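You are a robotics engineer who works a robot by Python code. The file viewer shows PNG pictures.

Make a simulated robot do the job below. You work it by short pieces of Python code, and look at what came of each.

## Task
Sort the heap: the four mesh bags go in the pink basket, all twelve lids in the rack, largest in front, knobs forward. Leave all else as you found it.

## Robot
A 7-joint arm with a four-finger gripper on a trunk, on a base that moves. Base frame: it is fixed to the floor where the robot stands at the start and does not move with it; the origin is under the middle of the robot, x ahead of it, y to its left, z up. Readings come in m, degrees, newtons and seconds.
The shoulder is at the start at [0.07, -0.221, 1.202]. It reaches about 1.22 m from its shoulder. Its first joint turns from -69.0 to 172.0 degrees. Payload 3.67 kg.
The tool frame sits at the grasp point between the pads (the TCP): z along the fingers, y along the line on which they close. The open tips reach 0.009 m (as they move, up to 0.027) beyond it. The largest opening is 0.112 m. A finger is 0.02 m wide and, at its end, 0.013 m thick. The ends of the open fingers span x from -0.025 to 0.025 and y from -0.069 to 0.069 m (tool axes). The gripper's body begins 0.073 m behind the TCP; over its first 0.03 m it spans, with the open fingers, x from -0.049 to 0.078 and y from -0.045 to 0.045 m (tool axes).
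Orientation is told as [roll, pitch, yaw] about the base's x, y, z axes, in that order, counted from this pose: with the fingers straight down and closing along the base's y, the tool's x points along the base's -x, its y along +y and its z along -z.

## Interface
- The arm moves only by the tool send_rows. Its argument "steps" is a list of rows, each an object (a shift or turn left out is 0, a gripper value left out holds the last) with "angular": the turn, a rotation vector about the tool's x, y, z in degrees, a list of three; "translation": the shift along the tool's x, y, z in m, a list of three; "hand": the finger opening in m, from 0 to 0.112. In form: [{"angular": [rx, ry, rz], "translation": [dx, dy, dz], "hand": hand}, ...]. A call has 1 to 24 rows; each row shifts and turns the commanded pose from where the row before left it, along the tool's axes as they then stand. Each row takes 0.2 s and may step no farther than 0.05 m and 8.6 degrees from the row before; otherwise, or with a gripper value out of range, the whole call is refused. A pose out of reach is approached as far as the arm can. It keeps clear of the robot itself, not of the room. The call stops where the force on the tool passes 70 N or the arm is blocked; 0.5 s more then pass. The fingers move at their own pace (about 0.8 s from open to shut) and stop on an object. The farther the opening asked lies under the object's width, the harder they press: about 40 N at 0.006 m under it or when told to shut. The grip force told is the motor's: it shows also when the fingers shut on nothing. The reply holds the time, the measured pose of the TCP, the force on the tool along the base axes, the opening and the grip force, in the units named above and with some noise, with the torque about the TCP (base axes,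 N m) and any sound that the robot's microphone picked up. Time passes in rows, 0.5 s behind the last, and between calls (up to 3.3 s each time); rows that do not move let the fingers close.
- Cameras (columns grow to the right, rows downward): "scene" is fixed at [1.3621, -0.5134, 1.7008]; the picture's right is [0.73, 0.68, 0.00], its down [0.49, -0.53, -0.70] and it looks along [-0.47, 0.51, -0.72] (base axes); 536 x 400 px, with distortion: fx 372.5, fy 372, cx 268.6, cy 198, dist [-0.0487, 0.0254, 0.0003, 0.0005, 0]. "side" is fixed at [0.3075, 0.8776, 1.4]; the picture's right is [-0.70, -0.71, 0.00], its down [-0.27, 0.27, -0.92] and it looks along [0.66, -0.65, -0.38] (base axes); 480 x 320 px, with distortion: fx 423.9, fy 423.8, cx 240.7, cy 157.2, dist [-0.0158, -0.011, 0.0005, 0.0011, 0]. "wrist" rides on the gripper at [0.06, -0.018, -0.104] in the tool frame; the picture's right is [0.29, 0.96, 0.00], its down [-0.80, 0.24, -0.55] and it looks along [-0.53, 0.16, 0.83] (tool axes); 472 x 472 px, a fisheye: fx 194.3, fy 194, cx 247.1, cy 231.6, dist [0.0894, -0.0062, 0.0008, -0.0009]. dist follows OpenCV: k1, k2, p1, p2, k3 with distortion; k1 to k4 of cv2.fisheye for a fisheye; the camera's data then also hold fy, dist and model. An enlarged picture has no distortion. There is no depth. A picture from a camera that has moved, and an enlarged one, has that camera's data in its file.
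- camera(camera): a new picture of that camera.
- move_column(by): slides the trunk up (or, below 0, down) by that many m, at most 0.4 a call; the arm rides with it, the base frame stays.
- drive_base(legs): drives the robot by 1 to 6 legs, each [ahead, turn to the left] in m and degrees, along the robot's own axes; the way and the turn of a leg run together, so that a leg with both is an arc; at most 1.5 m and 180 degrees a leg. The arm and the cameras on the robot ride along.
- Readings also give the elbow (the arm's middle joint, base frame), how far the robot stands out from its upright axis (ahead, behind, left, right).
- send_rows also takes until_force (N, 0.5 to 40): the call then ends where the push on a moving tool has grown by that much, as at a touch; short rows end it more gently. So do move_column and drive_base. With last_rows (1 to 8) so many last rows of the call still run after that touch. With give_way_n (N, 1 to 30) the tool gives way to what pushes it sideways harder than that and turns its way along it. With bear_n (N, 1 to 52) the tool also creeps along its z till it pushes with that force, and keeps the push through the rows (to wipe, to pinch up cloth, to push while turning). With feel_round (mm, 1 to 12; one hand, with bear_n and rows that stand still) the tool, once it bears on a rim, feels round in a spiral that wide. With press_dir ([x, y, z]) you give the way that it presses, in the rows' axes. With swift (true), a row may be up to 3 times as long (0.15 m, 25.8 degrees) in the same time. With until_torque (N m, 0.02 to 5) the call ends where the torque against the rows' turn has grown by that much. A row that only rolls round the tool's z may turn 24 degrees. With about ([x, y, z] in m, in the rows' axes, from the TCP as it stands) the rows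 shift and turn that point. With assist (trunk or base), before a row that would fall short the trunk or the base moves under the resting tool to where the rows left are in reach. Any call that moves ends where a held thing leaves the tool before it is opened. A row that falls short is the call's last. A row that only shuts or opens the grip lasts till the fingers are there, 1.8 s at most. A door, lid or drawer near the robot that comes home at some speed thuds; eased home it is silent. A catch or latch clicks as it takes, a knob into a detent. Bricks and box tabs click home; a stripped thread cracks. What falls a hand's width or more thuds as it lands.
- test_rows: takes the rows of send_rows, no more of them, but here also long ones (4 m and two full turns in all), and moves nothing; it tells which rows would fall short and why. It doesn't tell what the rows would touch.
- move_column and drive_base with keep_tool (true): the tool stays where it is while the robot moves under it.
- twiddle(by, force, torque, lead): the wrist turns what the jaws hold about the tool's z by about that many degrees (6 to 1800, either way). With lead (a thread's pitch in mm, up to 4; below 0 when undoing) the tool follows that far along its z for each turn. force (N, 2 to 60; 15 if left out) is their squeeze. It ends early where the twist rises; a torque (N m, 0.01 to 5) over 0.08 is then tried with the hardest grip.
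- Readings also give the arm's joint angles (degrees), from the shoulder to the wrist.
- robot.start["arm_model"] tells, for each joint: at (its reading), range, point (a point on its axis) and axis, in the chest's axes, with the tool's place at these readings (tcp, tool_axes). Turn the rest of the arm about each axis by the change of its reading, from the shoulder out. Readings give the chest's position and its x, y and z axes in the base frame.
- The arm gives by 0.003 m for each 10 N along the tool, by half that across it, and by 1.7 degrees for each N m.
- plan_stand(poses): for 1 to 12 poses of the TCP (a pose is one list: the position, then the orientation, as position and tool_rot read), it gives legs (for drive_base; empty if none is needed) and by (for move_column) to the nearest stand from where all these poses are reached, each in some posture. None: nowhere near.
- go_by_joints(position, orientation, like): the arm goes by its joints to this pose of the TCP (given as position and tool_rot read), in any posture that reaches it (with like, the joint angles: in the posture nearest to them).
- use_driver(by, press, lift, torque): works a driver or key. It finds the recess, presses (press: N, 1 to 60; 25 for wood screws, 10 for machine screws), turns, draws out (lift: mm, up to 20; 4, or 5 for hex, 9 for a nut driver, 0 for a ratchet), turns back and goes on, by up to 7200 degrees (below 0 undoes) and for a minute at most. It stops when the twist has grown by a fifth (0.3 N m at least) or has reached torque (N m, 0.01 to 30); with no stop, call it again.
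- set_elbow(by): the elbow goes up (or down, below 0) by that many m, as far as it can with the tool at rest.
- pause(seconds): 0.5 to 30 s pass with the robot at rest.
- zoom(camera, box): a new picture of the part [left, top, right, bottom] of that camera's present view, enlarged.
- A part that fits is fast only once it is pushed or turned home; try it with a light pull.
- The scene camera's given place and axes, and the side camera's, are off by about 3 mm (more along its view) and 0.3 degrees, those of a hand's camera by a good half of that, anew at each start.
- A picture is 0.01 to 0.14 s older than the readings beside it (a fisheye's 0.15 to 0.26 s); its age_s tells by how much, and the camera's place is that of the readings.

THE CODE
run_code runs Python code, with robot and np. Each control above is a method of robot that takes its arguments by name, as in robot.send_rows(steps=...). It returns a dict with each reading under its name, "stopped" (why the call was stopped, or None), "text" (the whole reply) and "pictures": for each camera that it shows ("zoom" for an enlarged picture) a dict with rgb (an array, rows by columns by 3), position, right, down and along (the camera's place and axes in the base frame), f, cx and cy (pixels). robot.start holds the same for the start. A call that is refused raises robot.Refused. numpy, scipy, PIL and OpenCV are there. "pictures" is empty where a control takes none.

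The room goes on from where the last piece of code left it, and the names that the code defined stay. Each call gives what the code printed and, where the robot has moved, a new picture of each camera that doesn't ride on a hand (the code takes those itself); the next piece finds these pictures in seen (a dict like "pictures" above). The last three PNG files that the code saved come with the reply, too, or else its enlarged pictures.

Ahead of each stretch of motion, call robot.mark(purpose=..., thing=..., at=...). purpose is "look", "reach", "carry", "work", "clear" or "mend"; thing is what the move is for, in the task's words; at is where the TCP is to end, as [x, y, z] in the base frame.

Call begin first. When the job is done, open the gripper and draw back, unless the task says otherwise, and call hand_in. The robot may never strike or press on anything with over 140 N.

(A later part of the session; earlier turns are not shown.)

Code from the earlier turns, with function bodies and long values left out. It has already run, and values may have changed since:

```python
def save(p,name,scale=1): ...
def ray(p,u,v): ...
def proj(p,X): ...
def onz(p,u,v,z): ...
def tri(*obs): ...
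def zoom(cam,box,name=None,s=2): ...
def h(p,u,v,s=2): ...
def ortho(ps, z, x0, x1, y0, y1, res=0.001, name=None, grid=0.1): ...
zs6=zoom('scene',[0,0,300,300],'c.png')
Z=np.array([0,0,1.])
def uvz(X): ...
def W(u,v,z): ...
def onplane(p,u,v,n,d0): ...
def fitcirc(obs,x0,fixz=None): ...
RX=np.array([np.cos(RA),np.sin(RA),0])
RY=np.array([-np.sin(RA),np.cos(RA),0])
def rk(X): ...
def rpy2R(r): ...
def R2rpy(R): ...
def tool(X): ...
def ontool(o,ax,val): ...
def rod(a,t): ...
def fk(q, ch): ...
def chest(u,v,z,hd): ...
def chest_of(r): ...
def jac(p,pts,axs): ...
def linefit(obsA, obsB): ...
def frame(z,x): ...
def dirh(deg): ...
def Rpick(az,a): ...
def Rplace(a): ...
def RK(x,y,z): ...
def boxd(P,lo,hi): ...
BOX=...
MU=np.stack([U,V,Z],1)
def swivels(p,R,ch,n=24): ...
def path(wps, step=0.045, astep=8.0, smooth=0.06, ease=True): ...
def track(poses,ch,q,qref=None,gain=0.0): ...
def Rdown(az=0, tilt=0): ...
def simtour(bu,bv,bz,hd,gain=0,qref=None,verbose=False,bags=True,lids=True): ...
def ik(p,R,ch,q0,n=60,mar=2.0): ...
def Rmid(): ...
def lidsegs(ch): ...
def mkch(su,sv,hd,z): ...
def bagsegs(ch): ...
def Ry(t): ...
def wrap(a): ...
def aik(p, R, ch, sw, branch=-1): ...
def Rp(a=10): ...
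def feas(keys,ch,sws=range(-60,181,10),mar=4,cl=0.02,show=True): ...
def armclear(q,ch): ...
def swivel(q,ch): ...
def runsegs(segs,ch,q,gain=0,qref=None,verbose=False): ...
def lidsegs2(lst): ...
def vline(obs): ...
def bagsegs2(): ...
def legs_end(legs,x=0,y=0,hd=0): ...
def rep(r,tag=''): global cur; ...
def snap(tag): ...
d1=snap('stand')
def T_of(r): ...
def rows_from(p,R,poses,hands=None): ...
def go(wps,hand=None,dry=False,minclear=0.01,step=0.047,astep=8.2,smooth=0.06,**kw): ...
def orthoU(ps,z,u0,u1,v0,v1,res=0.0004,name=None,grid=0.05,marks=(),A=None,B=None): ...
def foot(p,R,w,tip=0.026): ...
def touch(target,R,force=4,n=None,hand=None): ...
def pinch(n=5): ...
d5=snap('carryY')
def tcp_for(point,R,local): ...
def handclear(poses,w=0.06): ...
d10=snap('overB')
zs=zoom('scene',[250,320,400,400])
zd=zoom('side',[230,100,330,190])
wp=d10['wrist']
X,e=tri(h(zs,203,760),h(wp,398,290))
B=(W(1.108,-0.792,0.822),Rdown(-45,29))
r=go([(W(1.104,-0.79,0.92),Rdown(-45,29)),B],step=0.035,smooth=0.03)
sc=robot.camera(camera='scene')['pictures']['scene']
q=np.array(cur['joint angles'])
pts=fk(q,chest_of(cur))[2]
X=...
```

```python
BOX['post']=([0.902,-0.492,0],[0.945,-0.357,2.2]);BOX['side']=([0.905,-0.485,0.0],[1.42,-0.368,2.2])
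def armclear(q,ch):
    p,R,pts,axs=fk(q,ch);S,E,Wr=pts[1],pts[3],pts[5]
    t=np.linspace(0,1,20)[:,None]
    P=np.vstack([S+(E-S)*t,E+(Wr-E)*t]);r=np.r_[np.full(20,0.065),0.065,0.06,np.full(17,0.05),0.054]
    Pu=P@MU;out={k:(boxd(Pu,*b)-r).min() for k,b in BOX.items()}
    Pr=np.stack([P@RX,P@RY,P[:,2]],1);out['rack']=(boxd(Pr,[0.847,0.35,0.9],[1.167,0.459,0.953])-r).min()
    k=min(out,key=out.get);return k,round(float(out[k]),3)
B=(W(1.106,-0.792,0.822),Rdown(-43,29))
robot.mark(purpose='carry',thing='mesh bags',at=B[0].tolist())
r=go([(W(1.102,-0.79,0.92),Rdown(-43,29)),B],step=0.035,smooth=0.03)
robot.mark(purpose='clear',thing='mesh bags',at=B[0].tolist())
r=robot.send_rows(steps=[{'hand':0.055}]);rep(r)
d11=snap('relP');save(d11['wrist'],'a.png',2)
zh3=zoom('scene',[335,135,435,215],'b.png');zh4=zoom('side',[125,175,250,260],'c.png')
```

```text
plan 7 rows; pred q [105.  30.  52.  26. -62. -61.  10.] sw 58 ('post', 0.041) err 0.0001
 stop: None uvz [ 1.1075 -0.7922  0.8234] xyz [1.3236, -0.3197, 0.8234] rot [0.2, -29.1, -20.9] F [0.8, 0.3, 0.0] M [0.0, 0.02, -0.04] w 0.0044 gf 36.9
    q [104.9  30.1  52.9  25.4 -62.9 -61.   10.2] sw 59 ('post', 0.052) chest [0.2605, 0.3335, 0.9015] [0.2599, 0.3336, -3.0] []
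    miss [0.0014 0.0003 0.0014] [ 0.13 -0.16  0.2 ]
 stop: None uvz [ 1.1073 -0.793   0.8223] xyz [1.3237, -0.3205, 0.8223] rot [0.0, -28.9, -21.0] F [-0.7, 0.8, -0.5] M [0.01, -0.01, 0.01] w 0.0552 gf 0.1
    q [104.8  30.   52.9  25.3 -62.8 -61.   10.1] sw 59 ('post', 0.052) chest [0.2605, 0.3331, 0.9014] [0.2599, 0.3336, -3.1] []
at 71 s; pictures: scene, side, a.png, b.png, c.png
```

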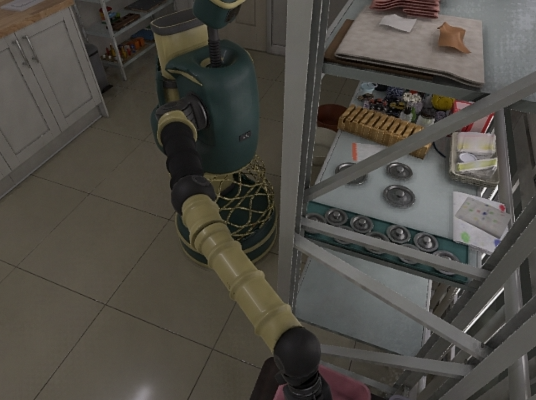

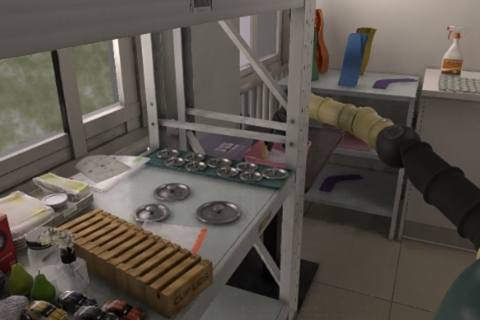

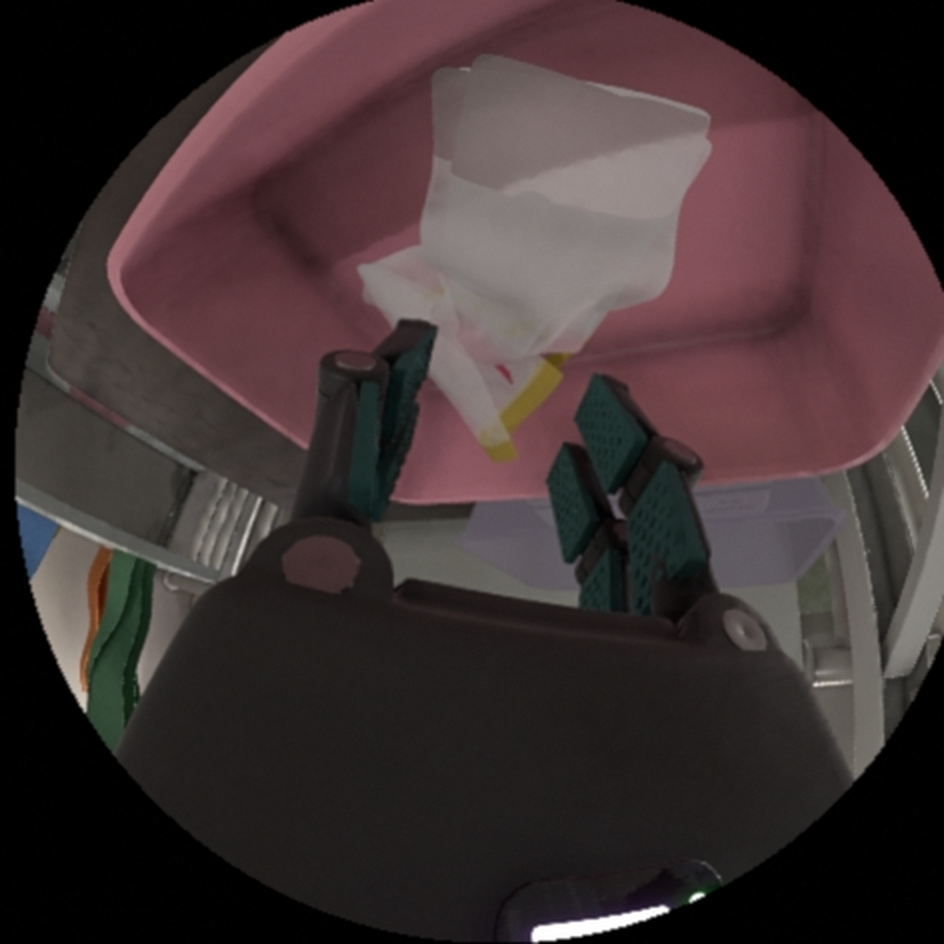

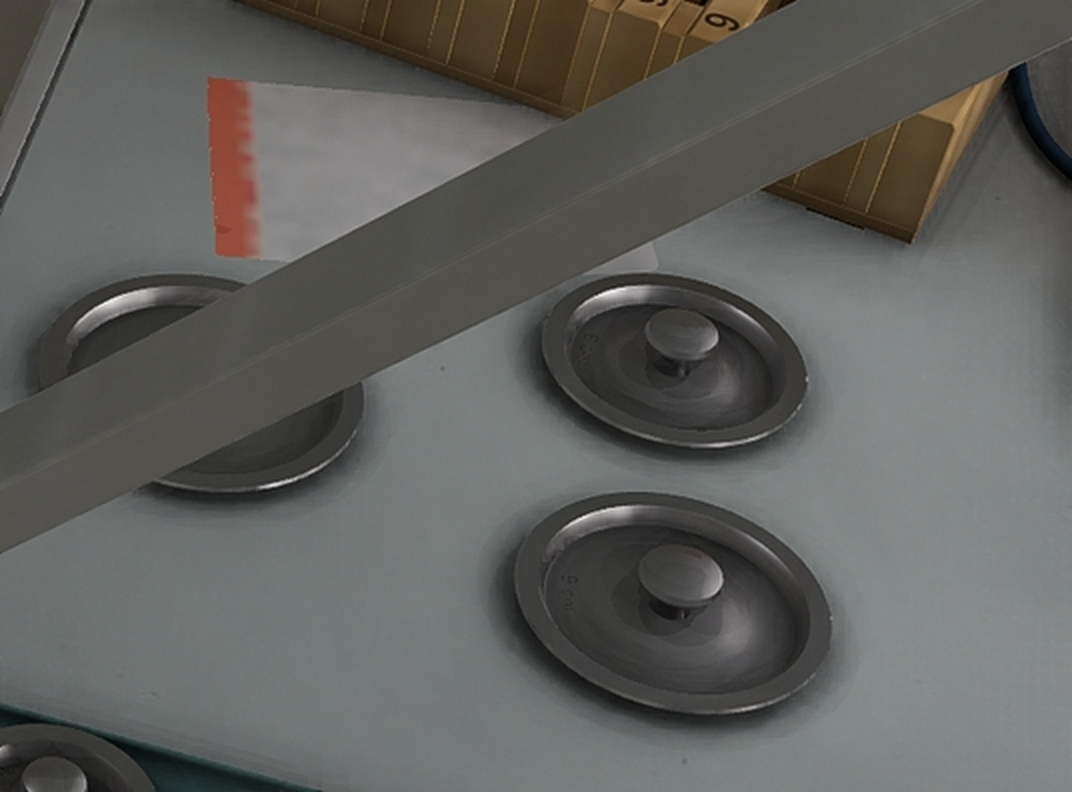

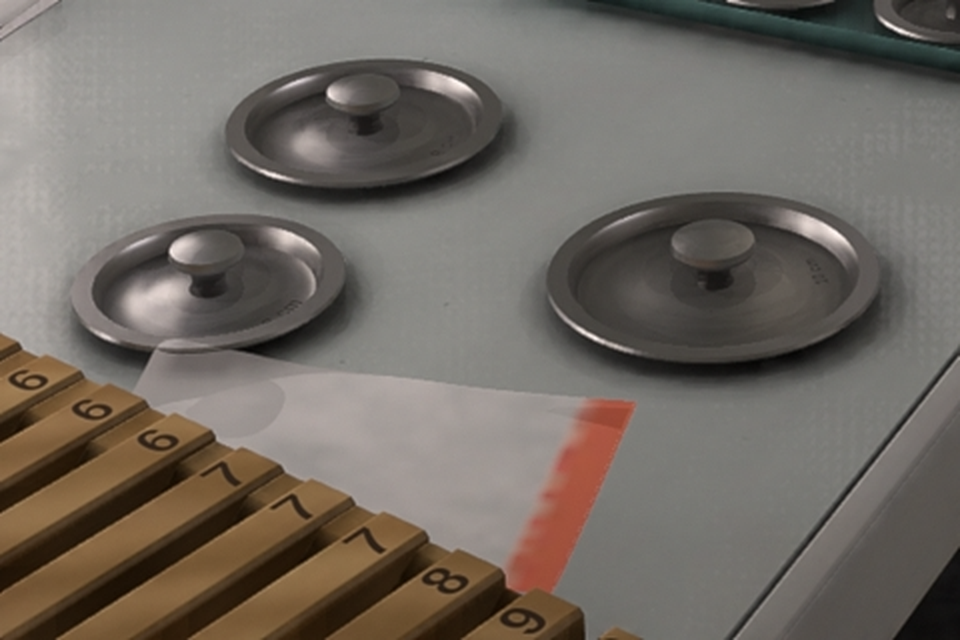

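```python
RO=Rdown(12,0);tO=W(1.047,0.048,0.928)
m3=(W(0.99,-0.73,0.95),Rdown(-38,24));m2b=(W(0.79,-0.57,0.99),Rdown(-22,10));m2=(W(0.77,-0.34,1.0),Rdown(-10,3))
wps=[m3,m2b,m2,(W(0.93,-0.07,1.0),Rdown(6,0)),(tO+Z*0.035,RO)]
robot.mark(purpose='reach',thing='mesh bag',at=tO.tolist())
ps=path([T_of(cur)]+wps,step=0.0495,astep=8.2);print(len(ps),handclear(ps))
r=go(wps,hand=0.055,step=0.0495)
d12=snap('overO');save(d12['wrist'],'a.png',2)
orthoU([d12['wrist']],0.903,0.90,1.2,-0.16,0.2,name='b.png',grid=0.02,marks=foot(tO,RO,0.055))
d12['dz']=zoom('side',[110,110,230,250],'c.png');d12['sz']=zoom('scene',[325,90,425,190])
```

```text
25 {'board': 0.033, 'post': 0.064, 'side': 0.069, 'table': 0.064, 'rack': 0.015}
  plan 25 rows; pred q [134.  10.  65.  88. -46. -80.  27.] sw 50 ('post', 0.069) err 0.0001
Traceback (most recent call last):
  File "code42", line 7, in <module>
    r=go(wps,hand=0.055,step=0.0495)
  File "code25", line 18, in go
    assert cl[1]>minclear and len(rows)<=24
           ^^^^^^^^^^^^^^^^^^^^^^^^^^^^^^^^
AssertionError
at 71 s; pictures: none, as the robot has not moved
```

```python
m3=(W(0.99,-0.725,0.94),Rdown(-38,24));m2b=(W(0.805,-0.565,0.985),Rdown(-22,10));m2=(W(0.785,-0.34,0.995),Rdown(-10,3))
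wps=[m3,m2b,m2,(W(0.94,-0.08,0.99),Rdown(6,0)),(tO+Z*0.04,RO)]
ps=path([T_of(cur)]+wps,step=0.0498,astep=8.2);print(len(ps),handclear(ps))
r=go(wps,hand=0.055,step=0.0498)
d12=snap('overO');save(d12['wrist'],'a.png',2)
orthoU([d12['wrist']],0.903,0.90,1.2,-0.16,0.2,name='b.png',grid=0.02,marks=foot(tO,RO,0.055))
d12['dz']=zoom('side',[110,110,230,250],'c.png');d12['sz']=zoom('scene',[325,90,425,190])
```

```text
24 {'board': 0.038, 'post': 0.052, 'side': 0.056, 'table': 0.063, 'rack': 0.015}
  plan 24 rows; pred q [134.  10.  65.  88. -46. -80.  27.] sw 50 ('post', 0.065) err 0.0001
 stop: None uvz [1.0427 0.048  0.9679] xyz [0.9488, 0.4351, 0.9679] rot [0.0, -0.1, 33.8] F [0.4, 0.4, 0.4] M [-0.01, -0.01, 0.01] w 0.0552 gf 0.1
    q [134.2  10.1  64.8  88.7 -45.5 -79.5  27.4] sw 49 ('upper', 0.081) chest [0.259, 0.3348, 0.9007] [0.2599, 0.3336, -3.1] []
    miss [-0.004  -0.0016 -0.0001] [ 0.06 -0.08 -0.2 ]
at 76 s; pictures: scene, side, a.png, b.png, c.png
```

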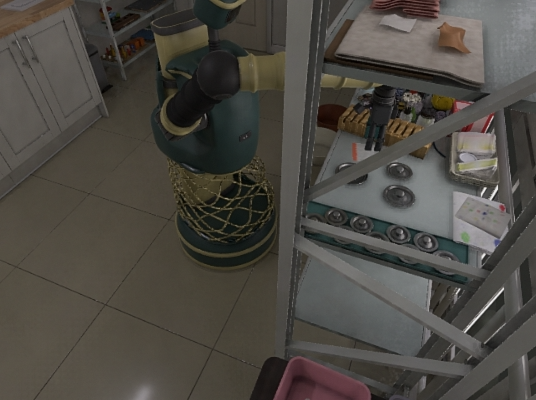

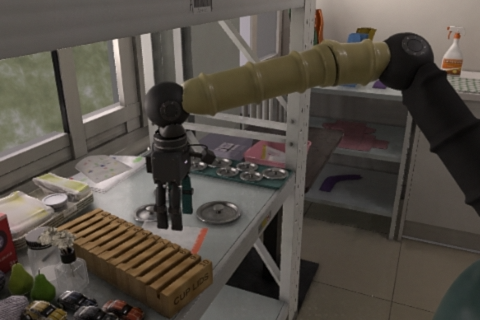

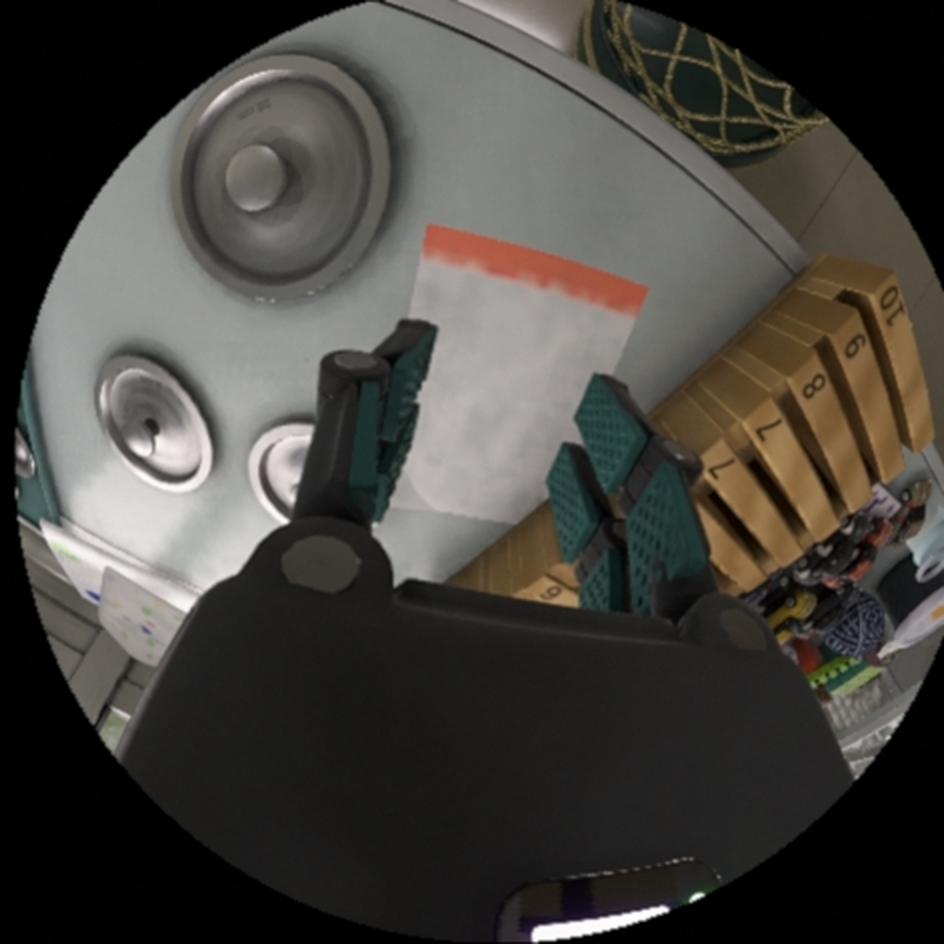

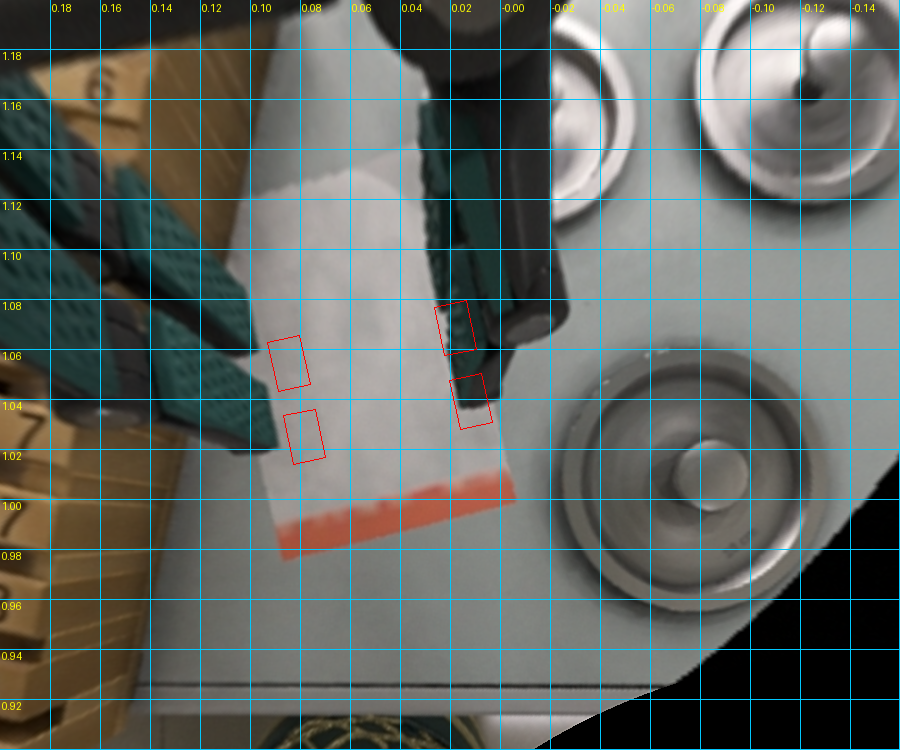

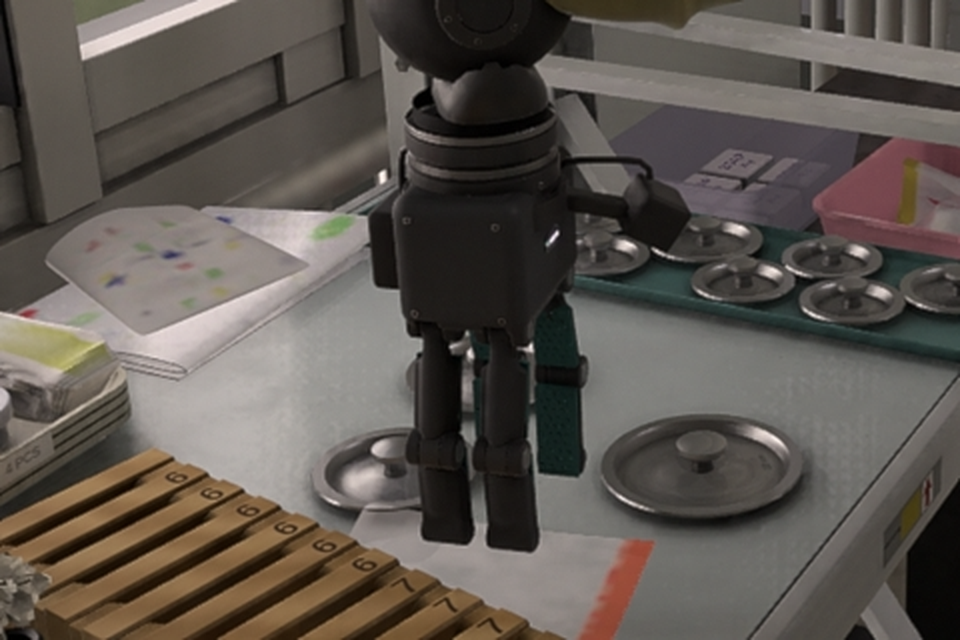

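```python
d12['wz']=zoom('wrist',[330,110,470,300])
robot.mark(purpose='reach',thing='mesh bag',at=tO.tolist())
r=touch(W(1.043,0.047,0.921),RO,4)
robot.mark(purpose='work',thing='mesh bag',at=cur['position'])
r=pinch(5)
d13=snap('pinchO');save(d13['wrist'],'a.png',2);d13['dz']=zoom('side',[125,150,225,255],'b.png');save(d12['wz'],'c.png',2)
```

```text
touch stop: stopped in row 4: the force on the tool changed by as much as was asked; the commanded pose now lies on the row's line, as far along as the tool got uvz [1.0429 0.0478 0.9272] xyz [0.949, 0.435, 0.9272] rot [0.1, -0.4, 34.5] F [-0.7, 0.0, 2.3] M [-0.04, 0.0, 0.02] w 0.0552 gf 0.1
    q [132.7  10.2  63.3  91.3 -47.1 -75.9  27.9] sw 49 ('upper', 0.107) chest [0.2592, 0.3348, 0.9007] [0.2599, 0.3336, -3.1] []
pinch stop: None uvz [1.0439 0.0473 0.9277] xyz [0.9502, 0.4349, 0.9277] rot [0.0, -0.5, 34.4] F [-0.7, 1.3, 5.3] M [-0.01, 0.01, -0.01] w 0.004 gf 6.2
    q [132.7  10.1  63.2  91.2 -47.  -75.8  27.8] sw 49 ('upper', 0.107) chest [0.259, 0.3348, 0.9008] [0.2599, 0.3336, -3.1] []
at 84 s; pictures: scene, side, a.png, b.png, c.png
```

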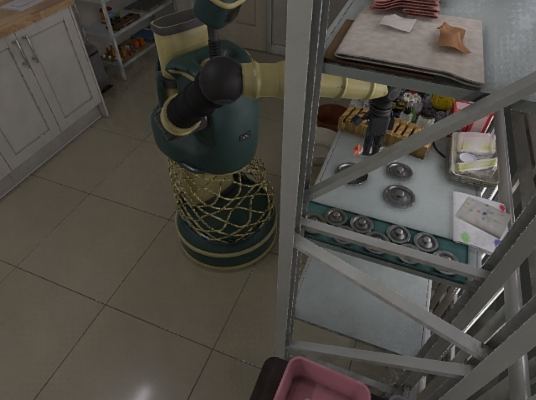

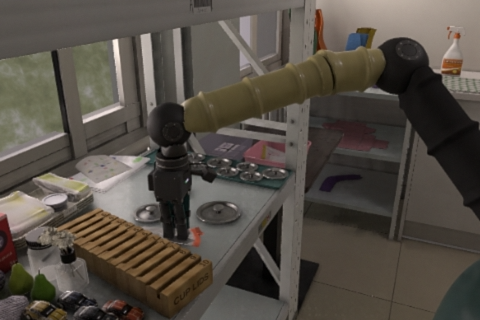

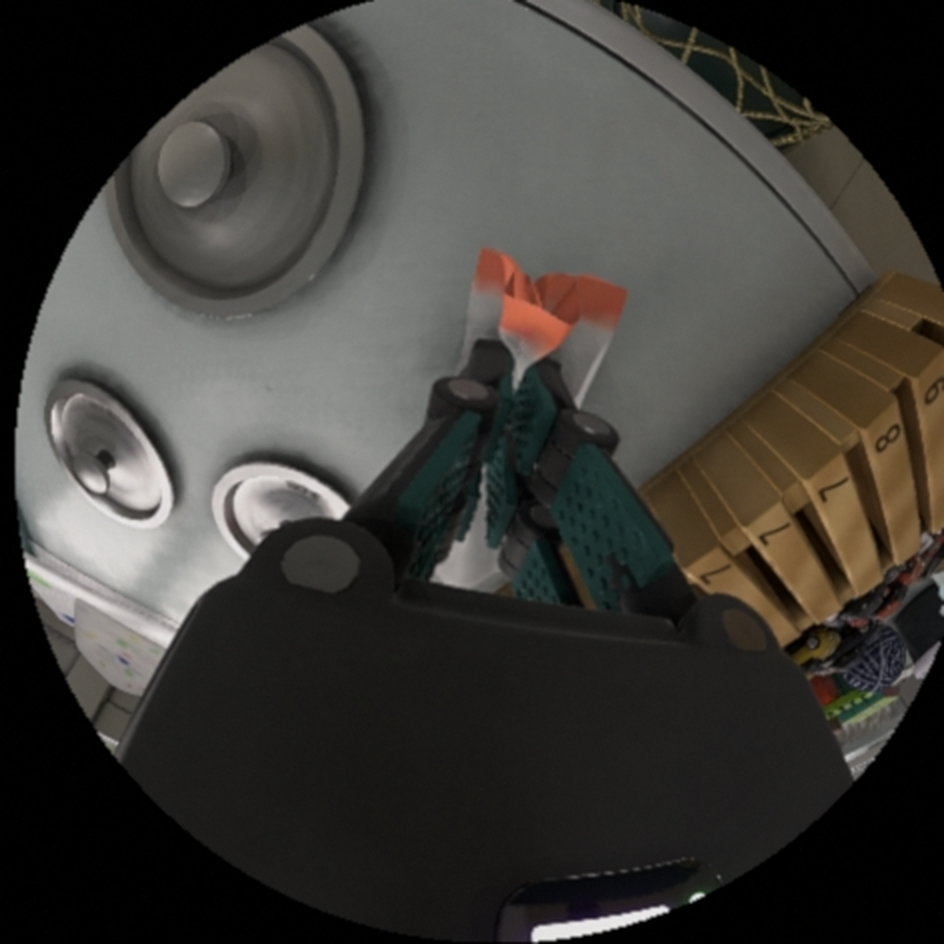

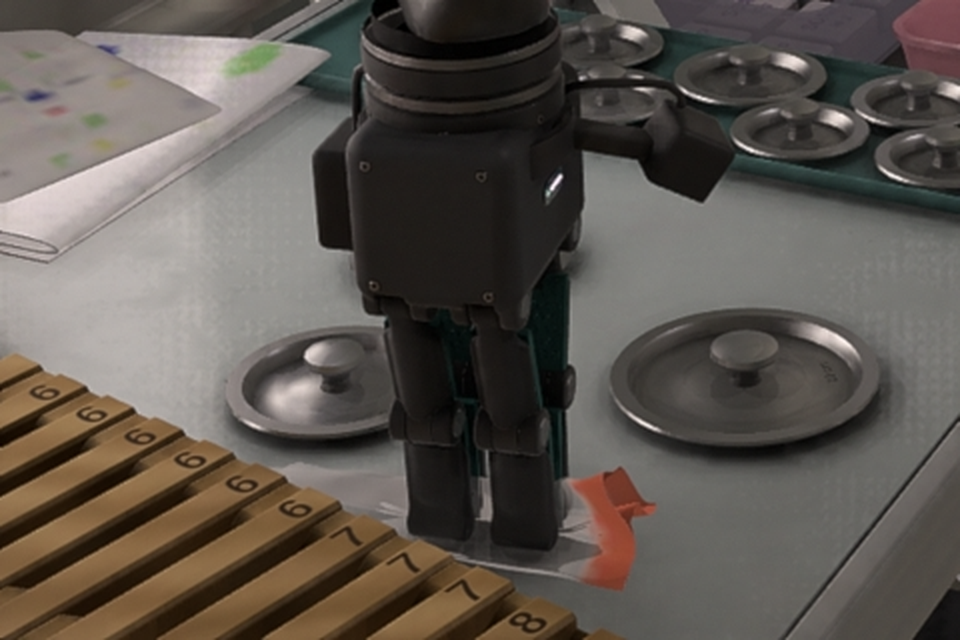

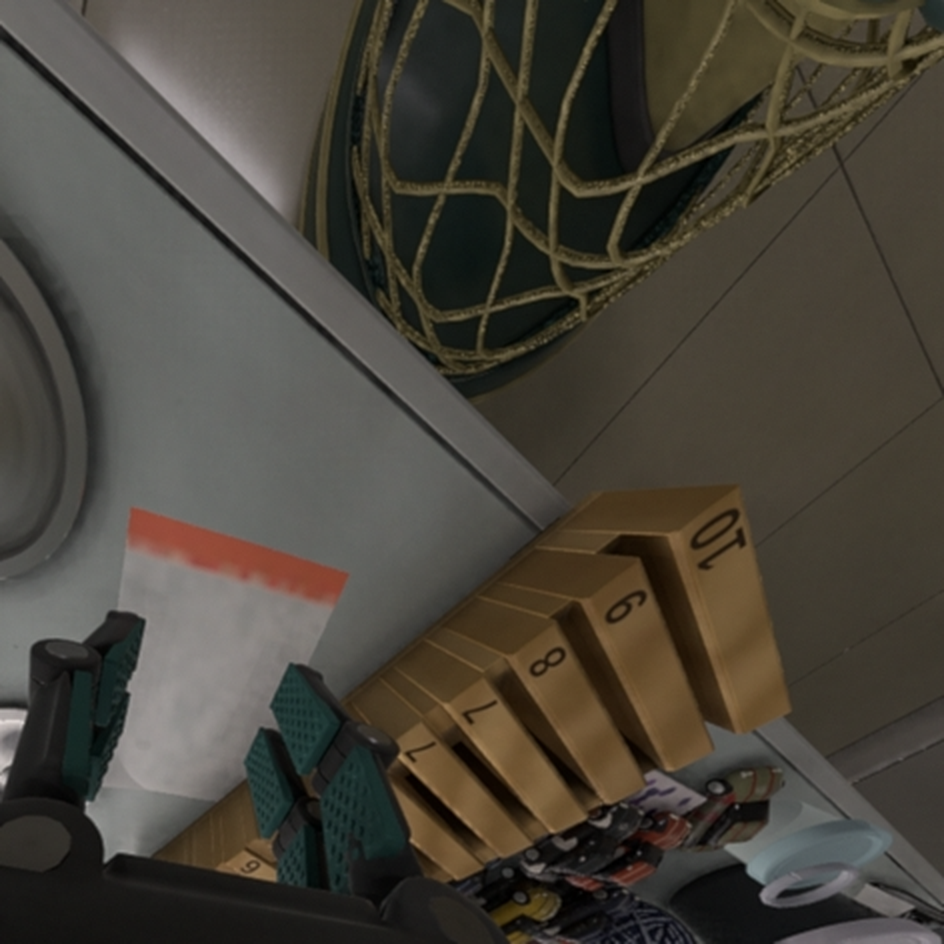

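```python
m0=(W(1.035,0.035,1.0),Rdown(10,3));m1=(W(0.86,-0.12,1.02),Rdown(0,8));m2=(W(0.77,-0.33,1.01),Rdown(-10,3));m2b=(W(0.79,-0.57,0.99),Rdown(-25,10));m3=(W(1.02,-0.745,0.94),Rdown(-42,24))
robot.mark(purpose='carry',thing='mesh bag',at=W(1.07,-0.77,0.82).tolist())
ps=path([T_of(cur),m0,m1,m2,m2b,m3],step=0.049,astep=8.2);print(len(ps),handclear(ps,0.005))
r=go([m0,m1,m2,m2b,m3],step=0.049,hand=0.0,smooth=0.05)
d14=snap('overB2');save(d14['wrist'],'a.png',2);zoom('side',[230,100,330,190],'b.png');zoom('scene',[250,320,400,400],'c.png')
```

```text
23 {'board': 0.023, 'post': 0.074, 'side': 0.078, 'rack': 0.047}
  plan 23 rows; pred q [123.  40.  47.  49. -65. -69.  18.] sw 61 ('upper', 0.058) err 0.0
 stop: None uvz [ 1.0192 -0.7451  0.9389] xyz [1.2241, -0.3091, 0.9389] rot [-0.1, -23.8, -20.0] F [-0.4, -0.4, -0.3] M [-0.03, 0.01, 0.02] w 0.004 gf 5.7
    q [123.4  39.6  46.1  49.1 -65.2 -69.1  18.3] sw 61 ('post', 0.094) chest [0.2601, 0.3336, 0.8998] [0.2599, 0.3336, -3.1] []
    miss [-0.0007 -0.0004 -0.0011] [-0.02  0.22 -0.04]
at 89 s; pictures: scene, side, a.png, b.png, c.png
```

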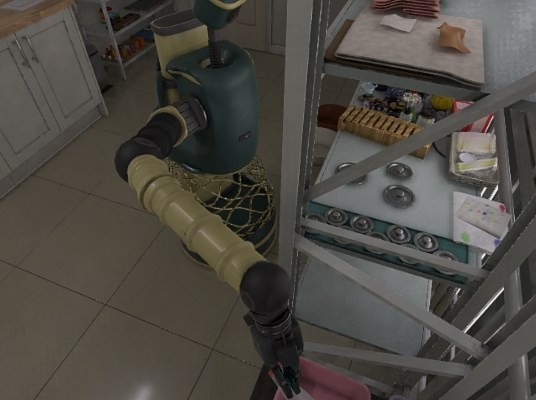

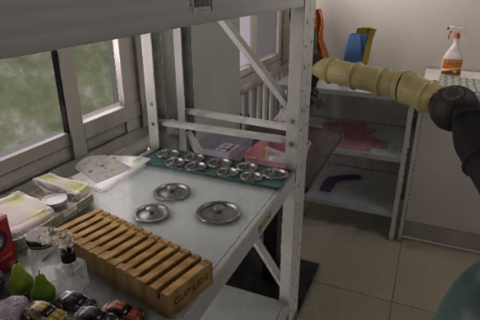

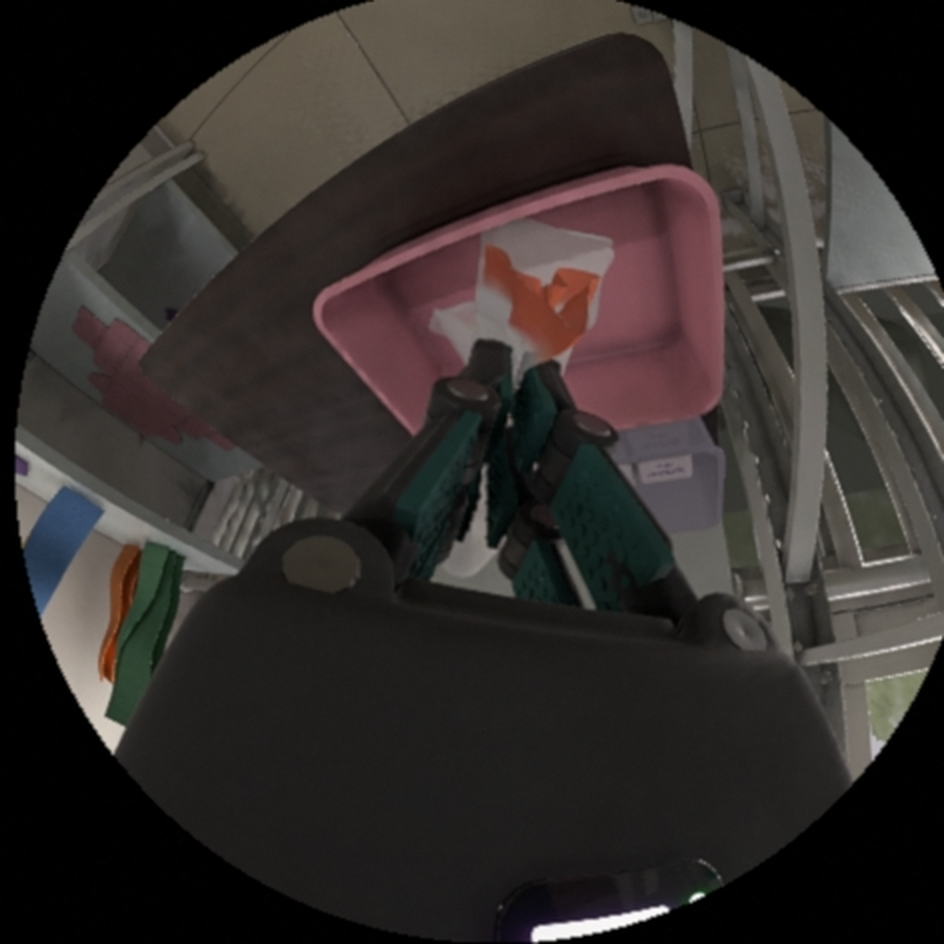

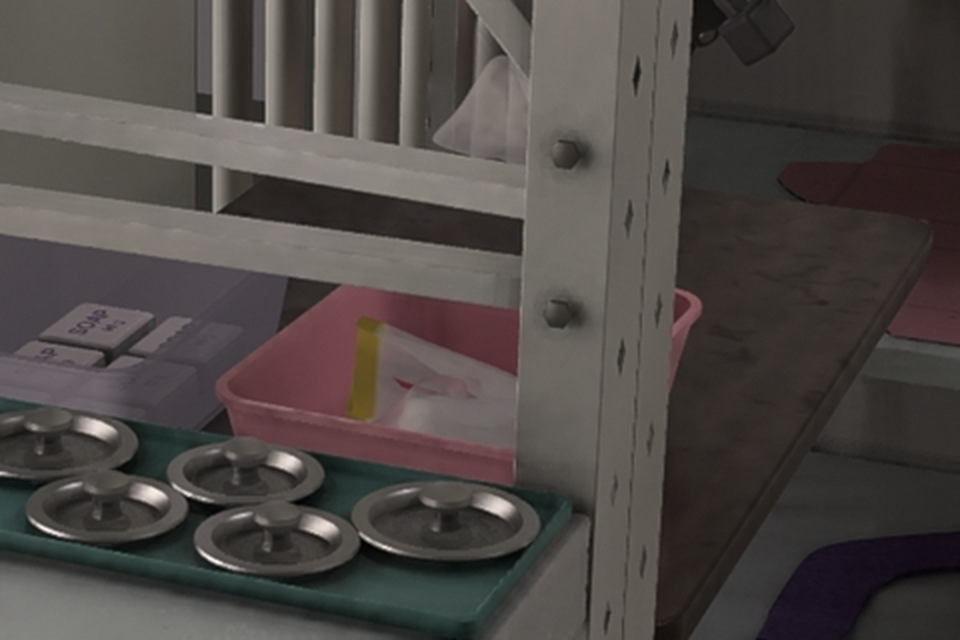

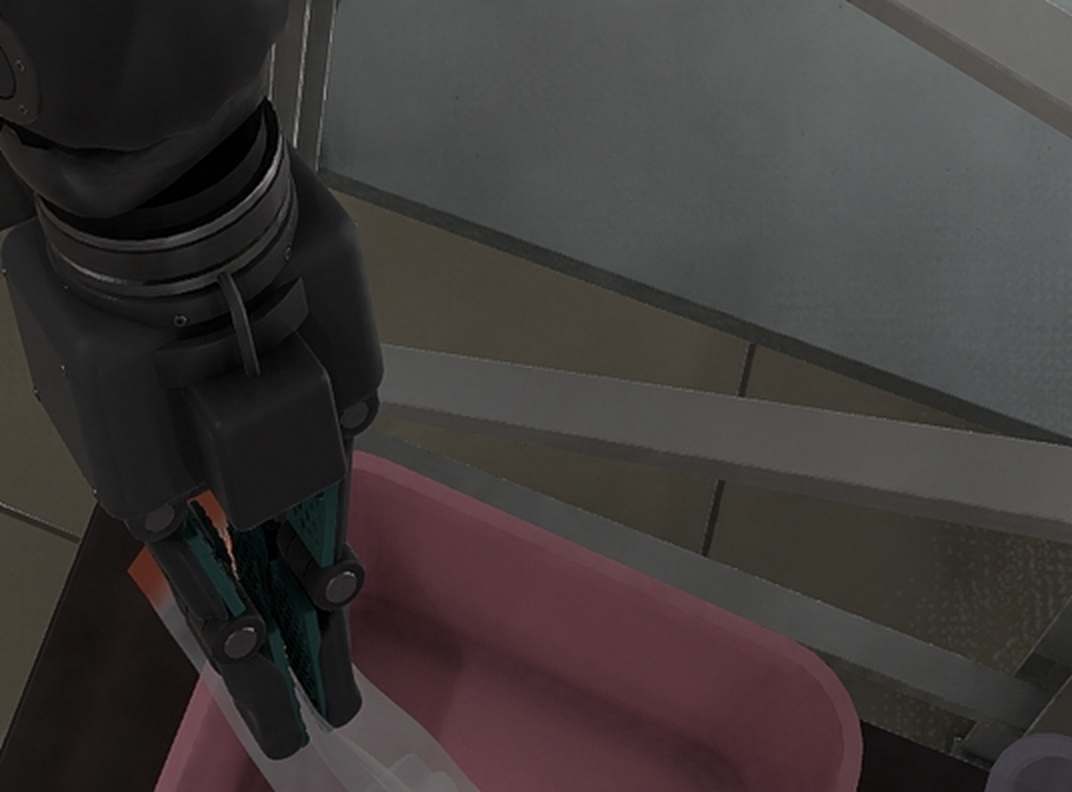

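```python
B=(W(1.07,-0.75,0.808),Rdown(-45,15))
robot.mark(purpose='carry',thing='mesh bag',at=B[0].tolist())
r=go([(W(1.065,-0.75,0.88),Rdown(-45,18)),B],step=0.035,smooth=0.03,minclear=0.02)
robot.mark(purpose='clear',thing='mesh bag',at=B[0].tolist())
r=robot.send_rows(steps=[{'hand':0.045}]);rep(r)
d15=snap('relO');save(d15['wrist'],'a.png',2);zoom('side',[230,100,330,190],'b.png')
```

```text
plan 6 rows; pred q [107.  30.  49.  29. -58. -74.  13.] sw 56 ('post', 0.05) err 0.0001
 stop: None uvz [ 1.0696 -0.7496  0.8089] xyz [1.2725, -0.2944, 0.8089] rot [0.1, -14.9, -23.0] F [0.3, -0.1, 0.1] M [-0.01, 0.0, -0.02] w 0.004 gf 5.9
    q [107.4  30.1  47.2  28.4 -56.6 -73.8  12.6] sw 54 ('post', 0.05) chest [0.2602, 0.3336, 0.8998] [0.2599, 0.3336, -3.1] []
    miss [-0.0005  0.0002  0.0009] [0.13 0.05 0.03]
 stop: None uvz [ 1.0686 -0.7507  0.8076] xyz [1.272, -0.2957, 0.8076] rot [-0.1, -15.2, -23.0] F [-0.7, 0.3, -0.2] M [-0.02, 0.03, 0.0] w 0.0441 gf 0.1
    q [108.   30.5  46.9  29.8 -57.  -73.   13.3] sw 54 ('post', 0.051) chest [0.2602, 0.3336, 0.8998] [0.2599, 0.3336, -3.1] []
at 92 s; pictures: scene, side, a.png, b.png
```

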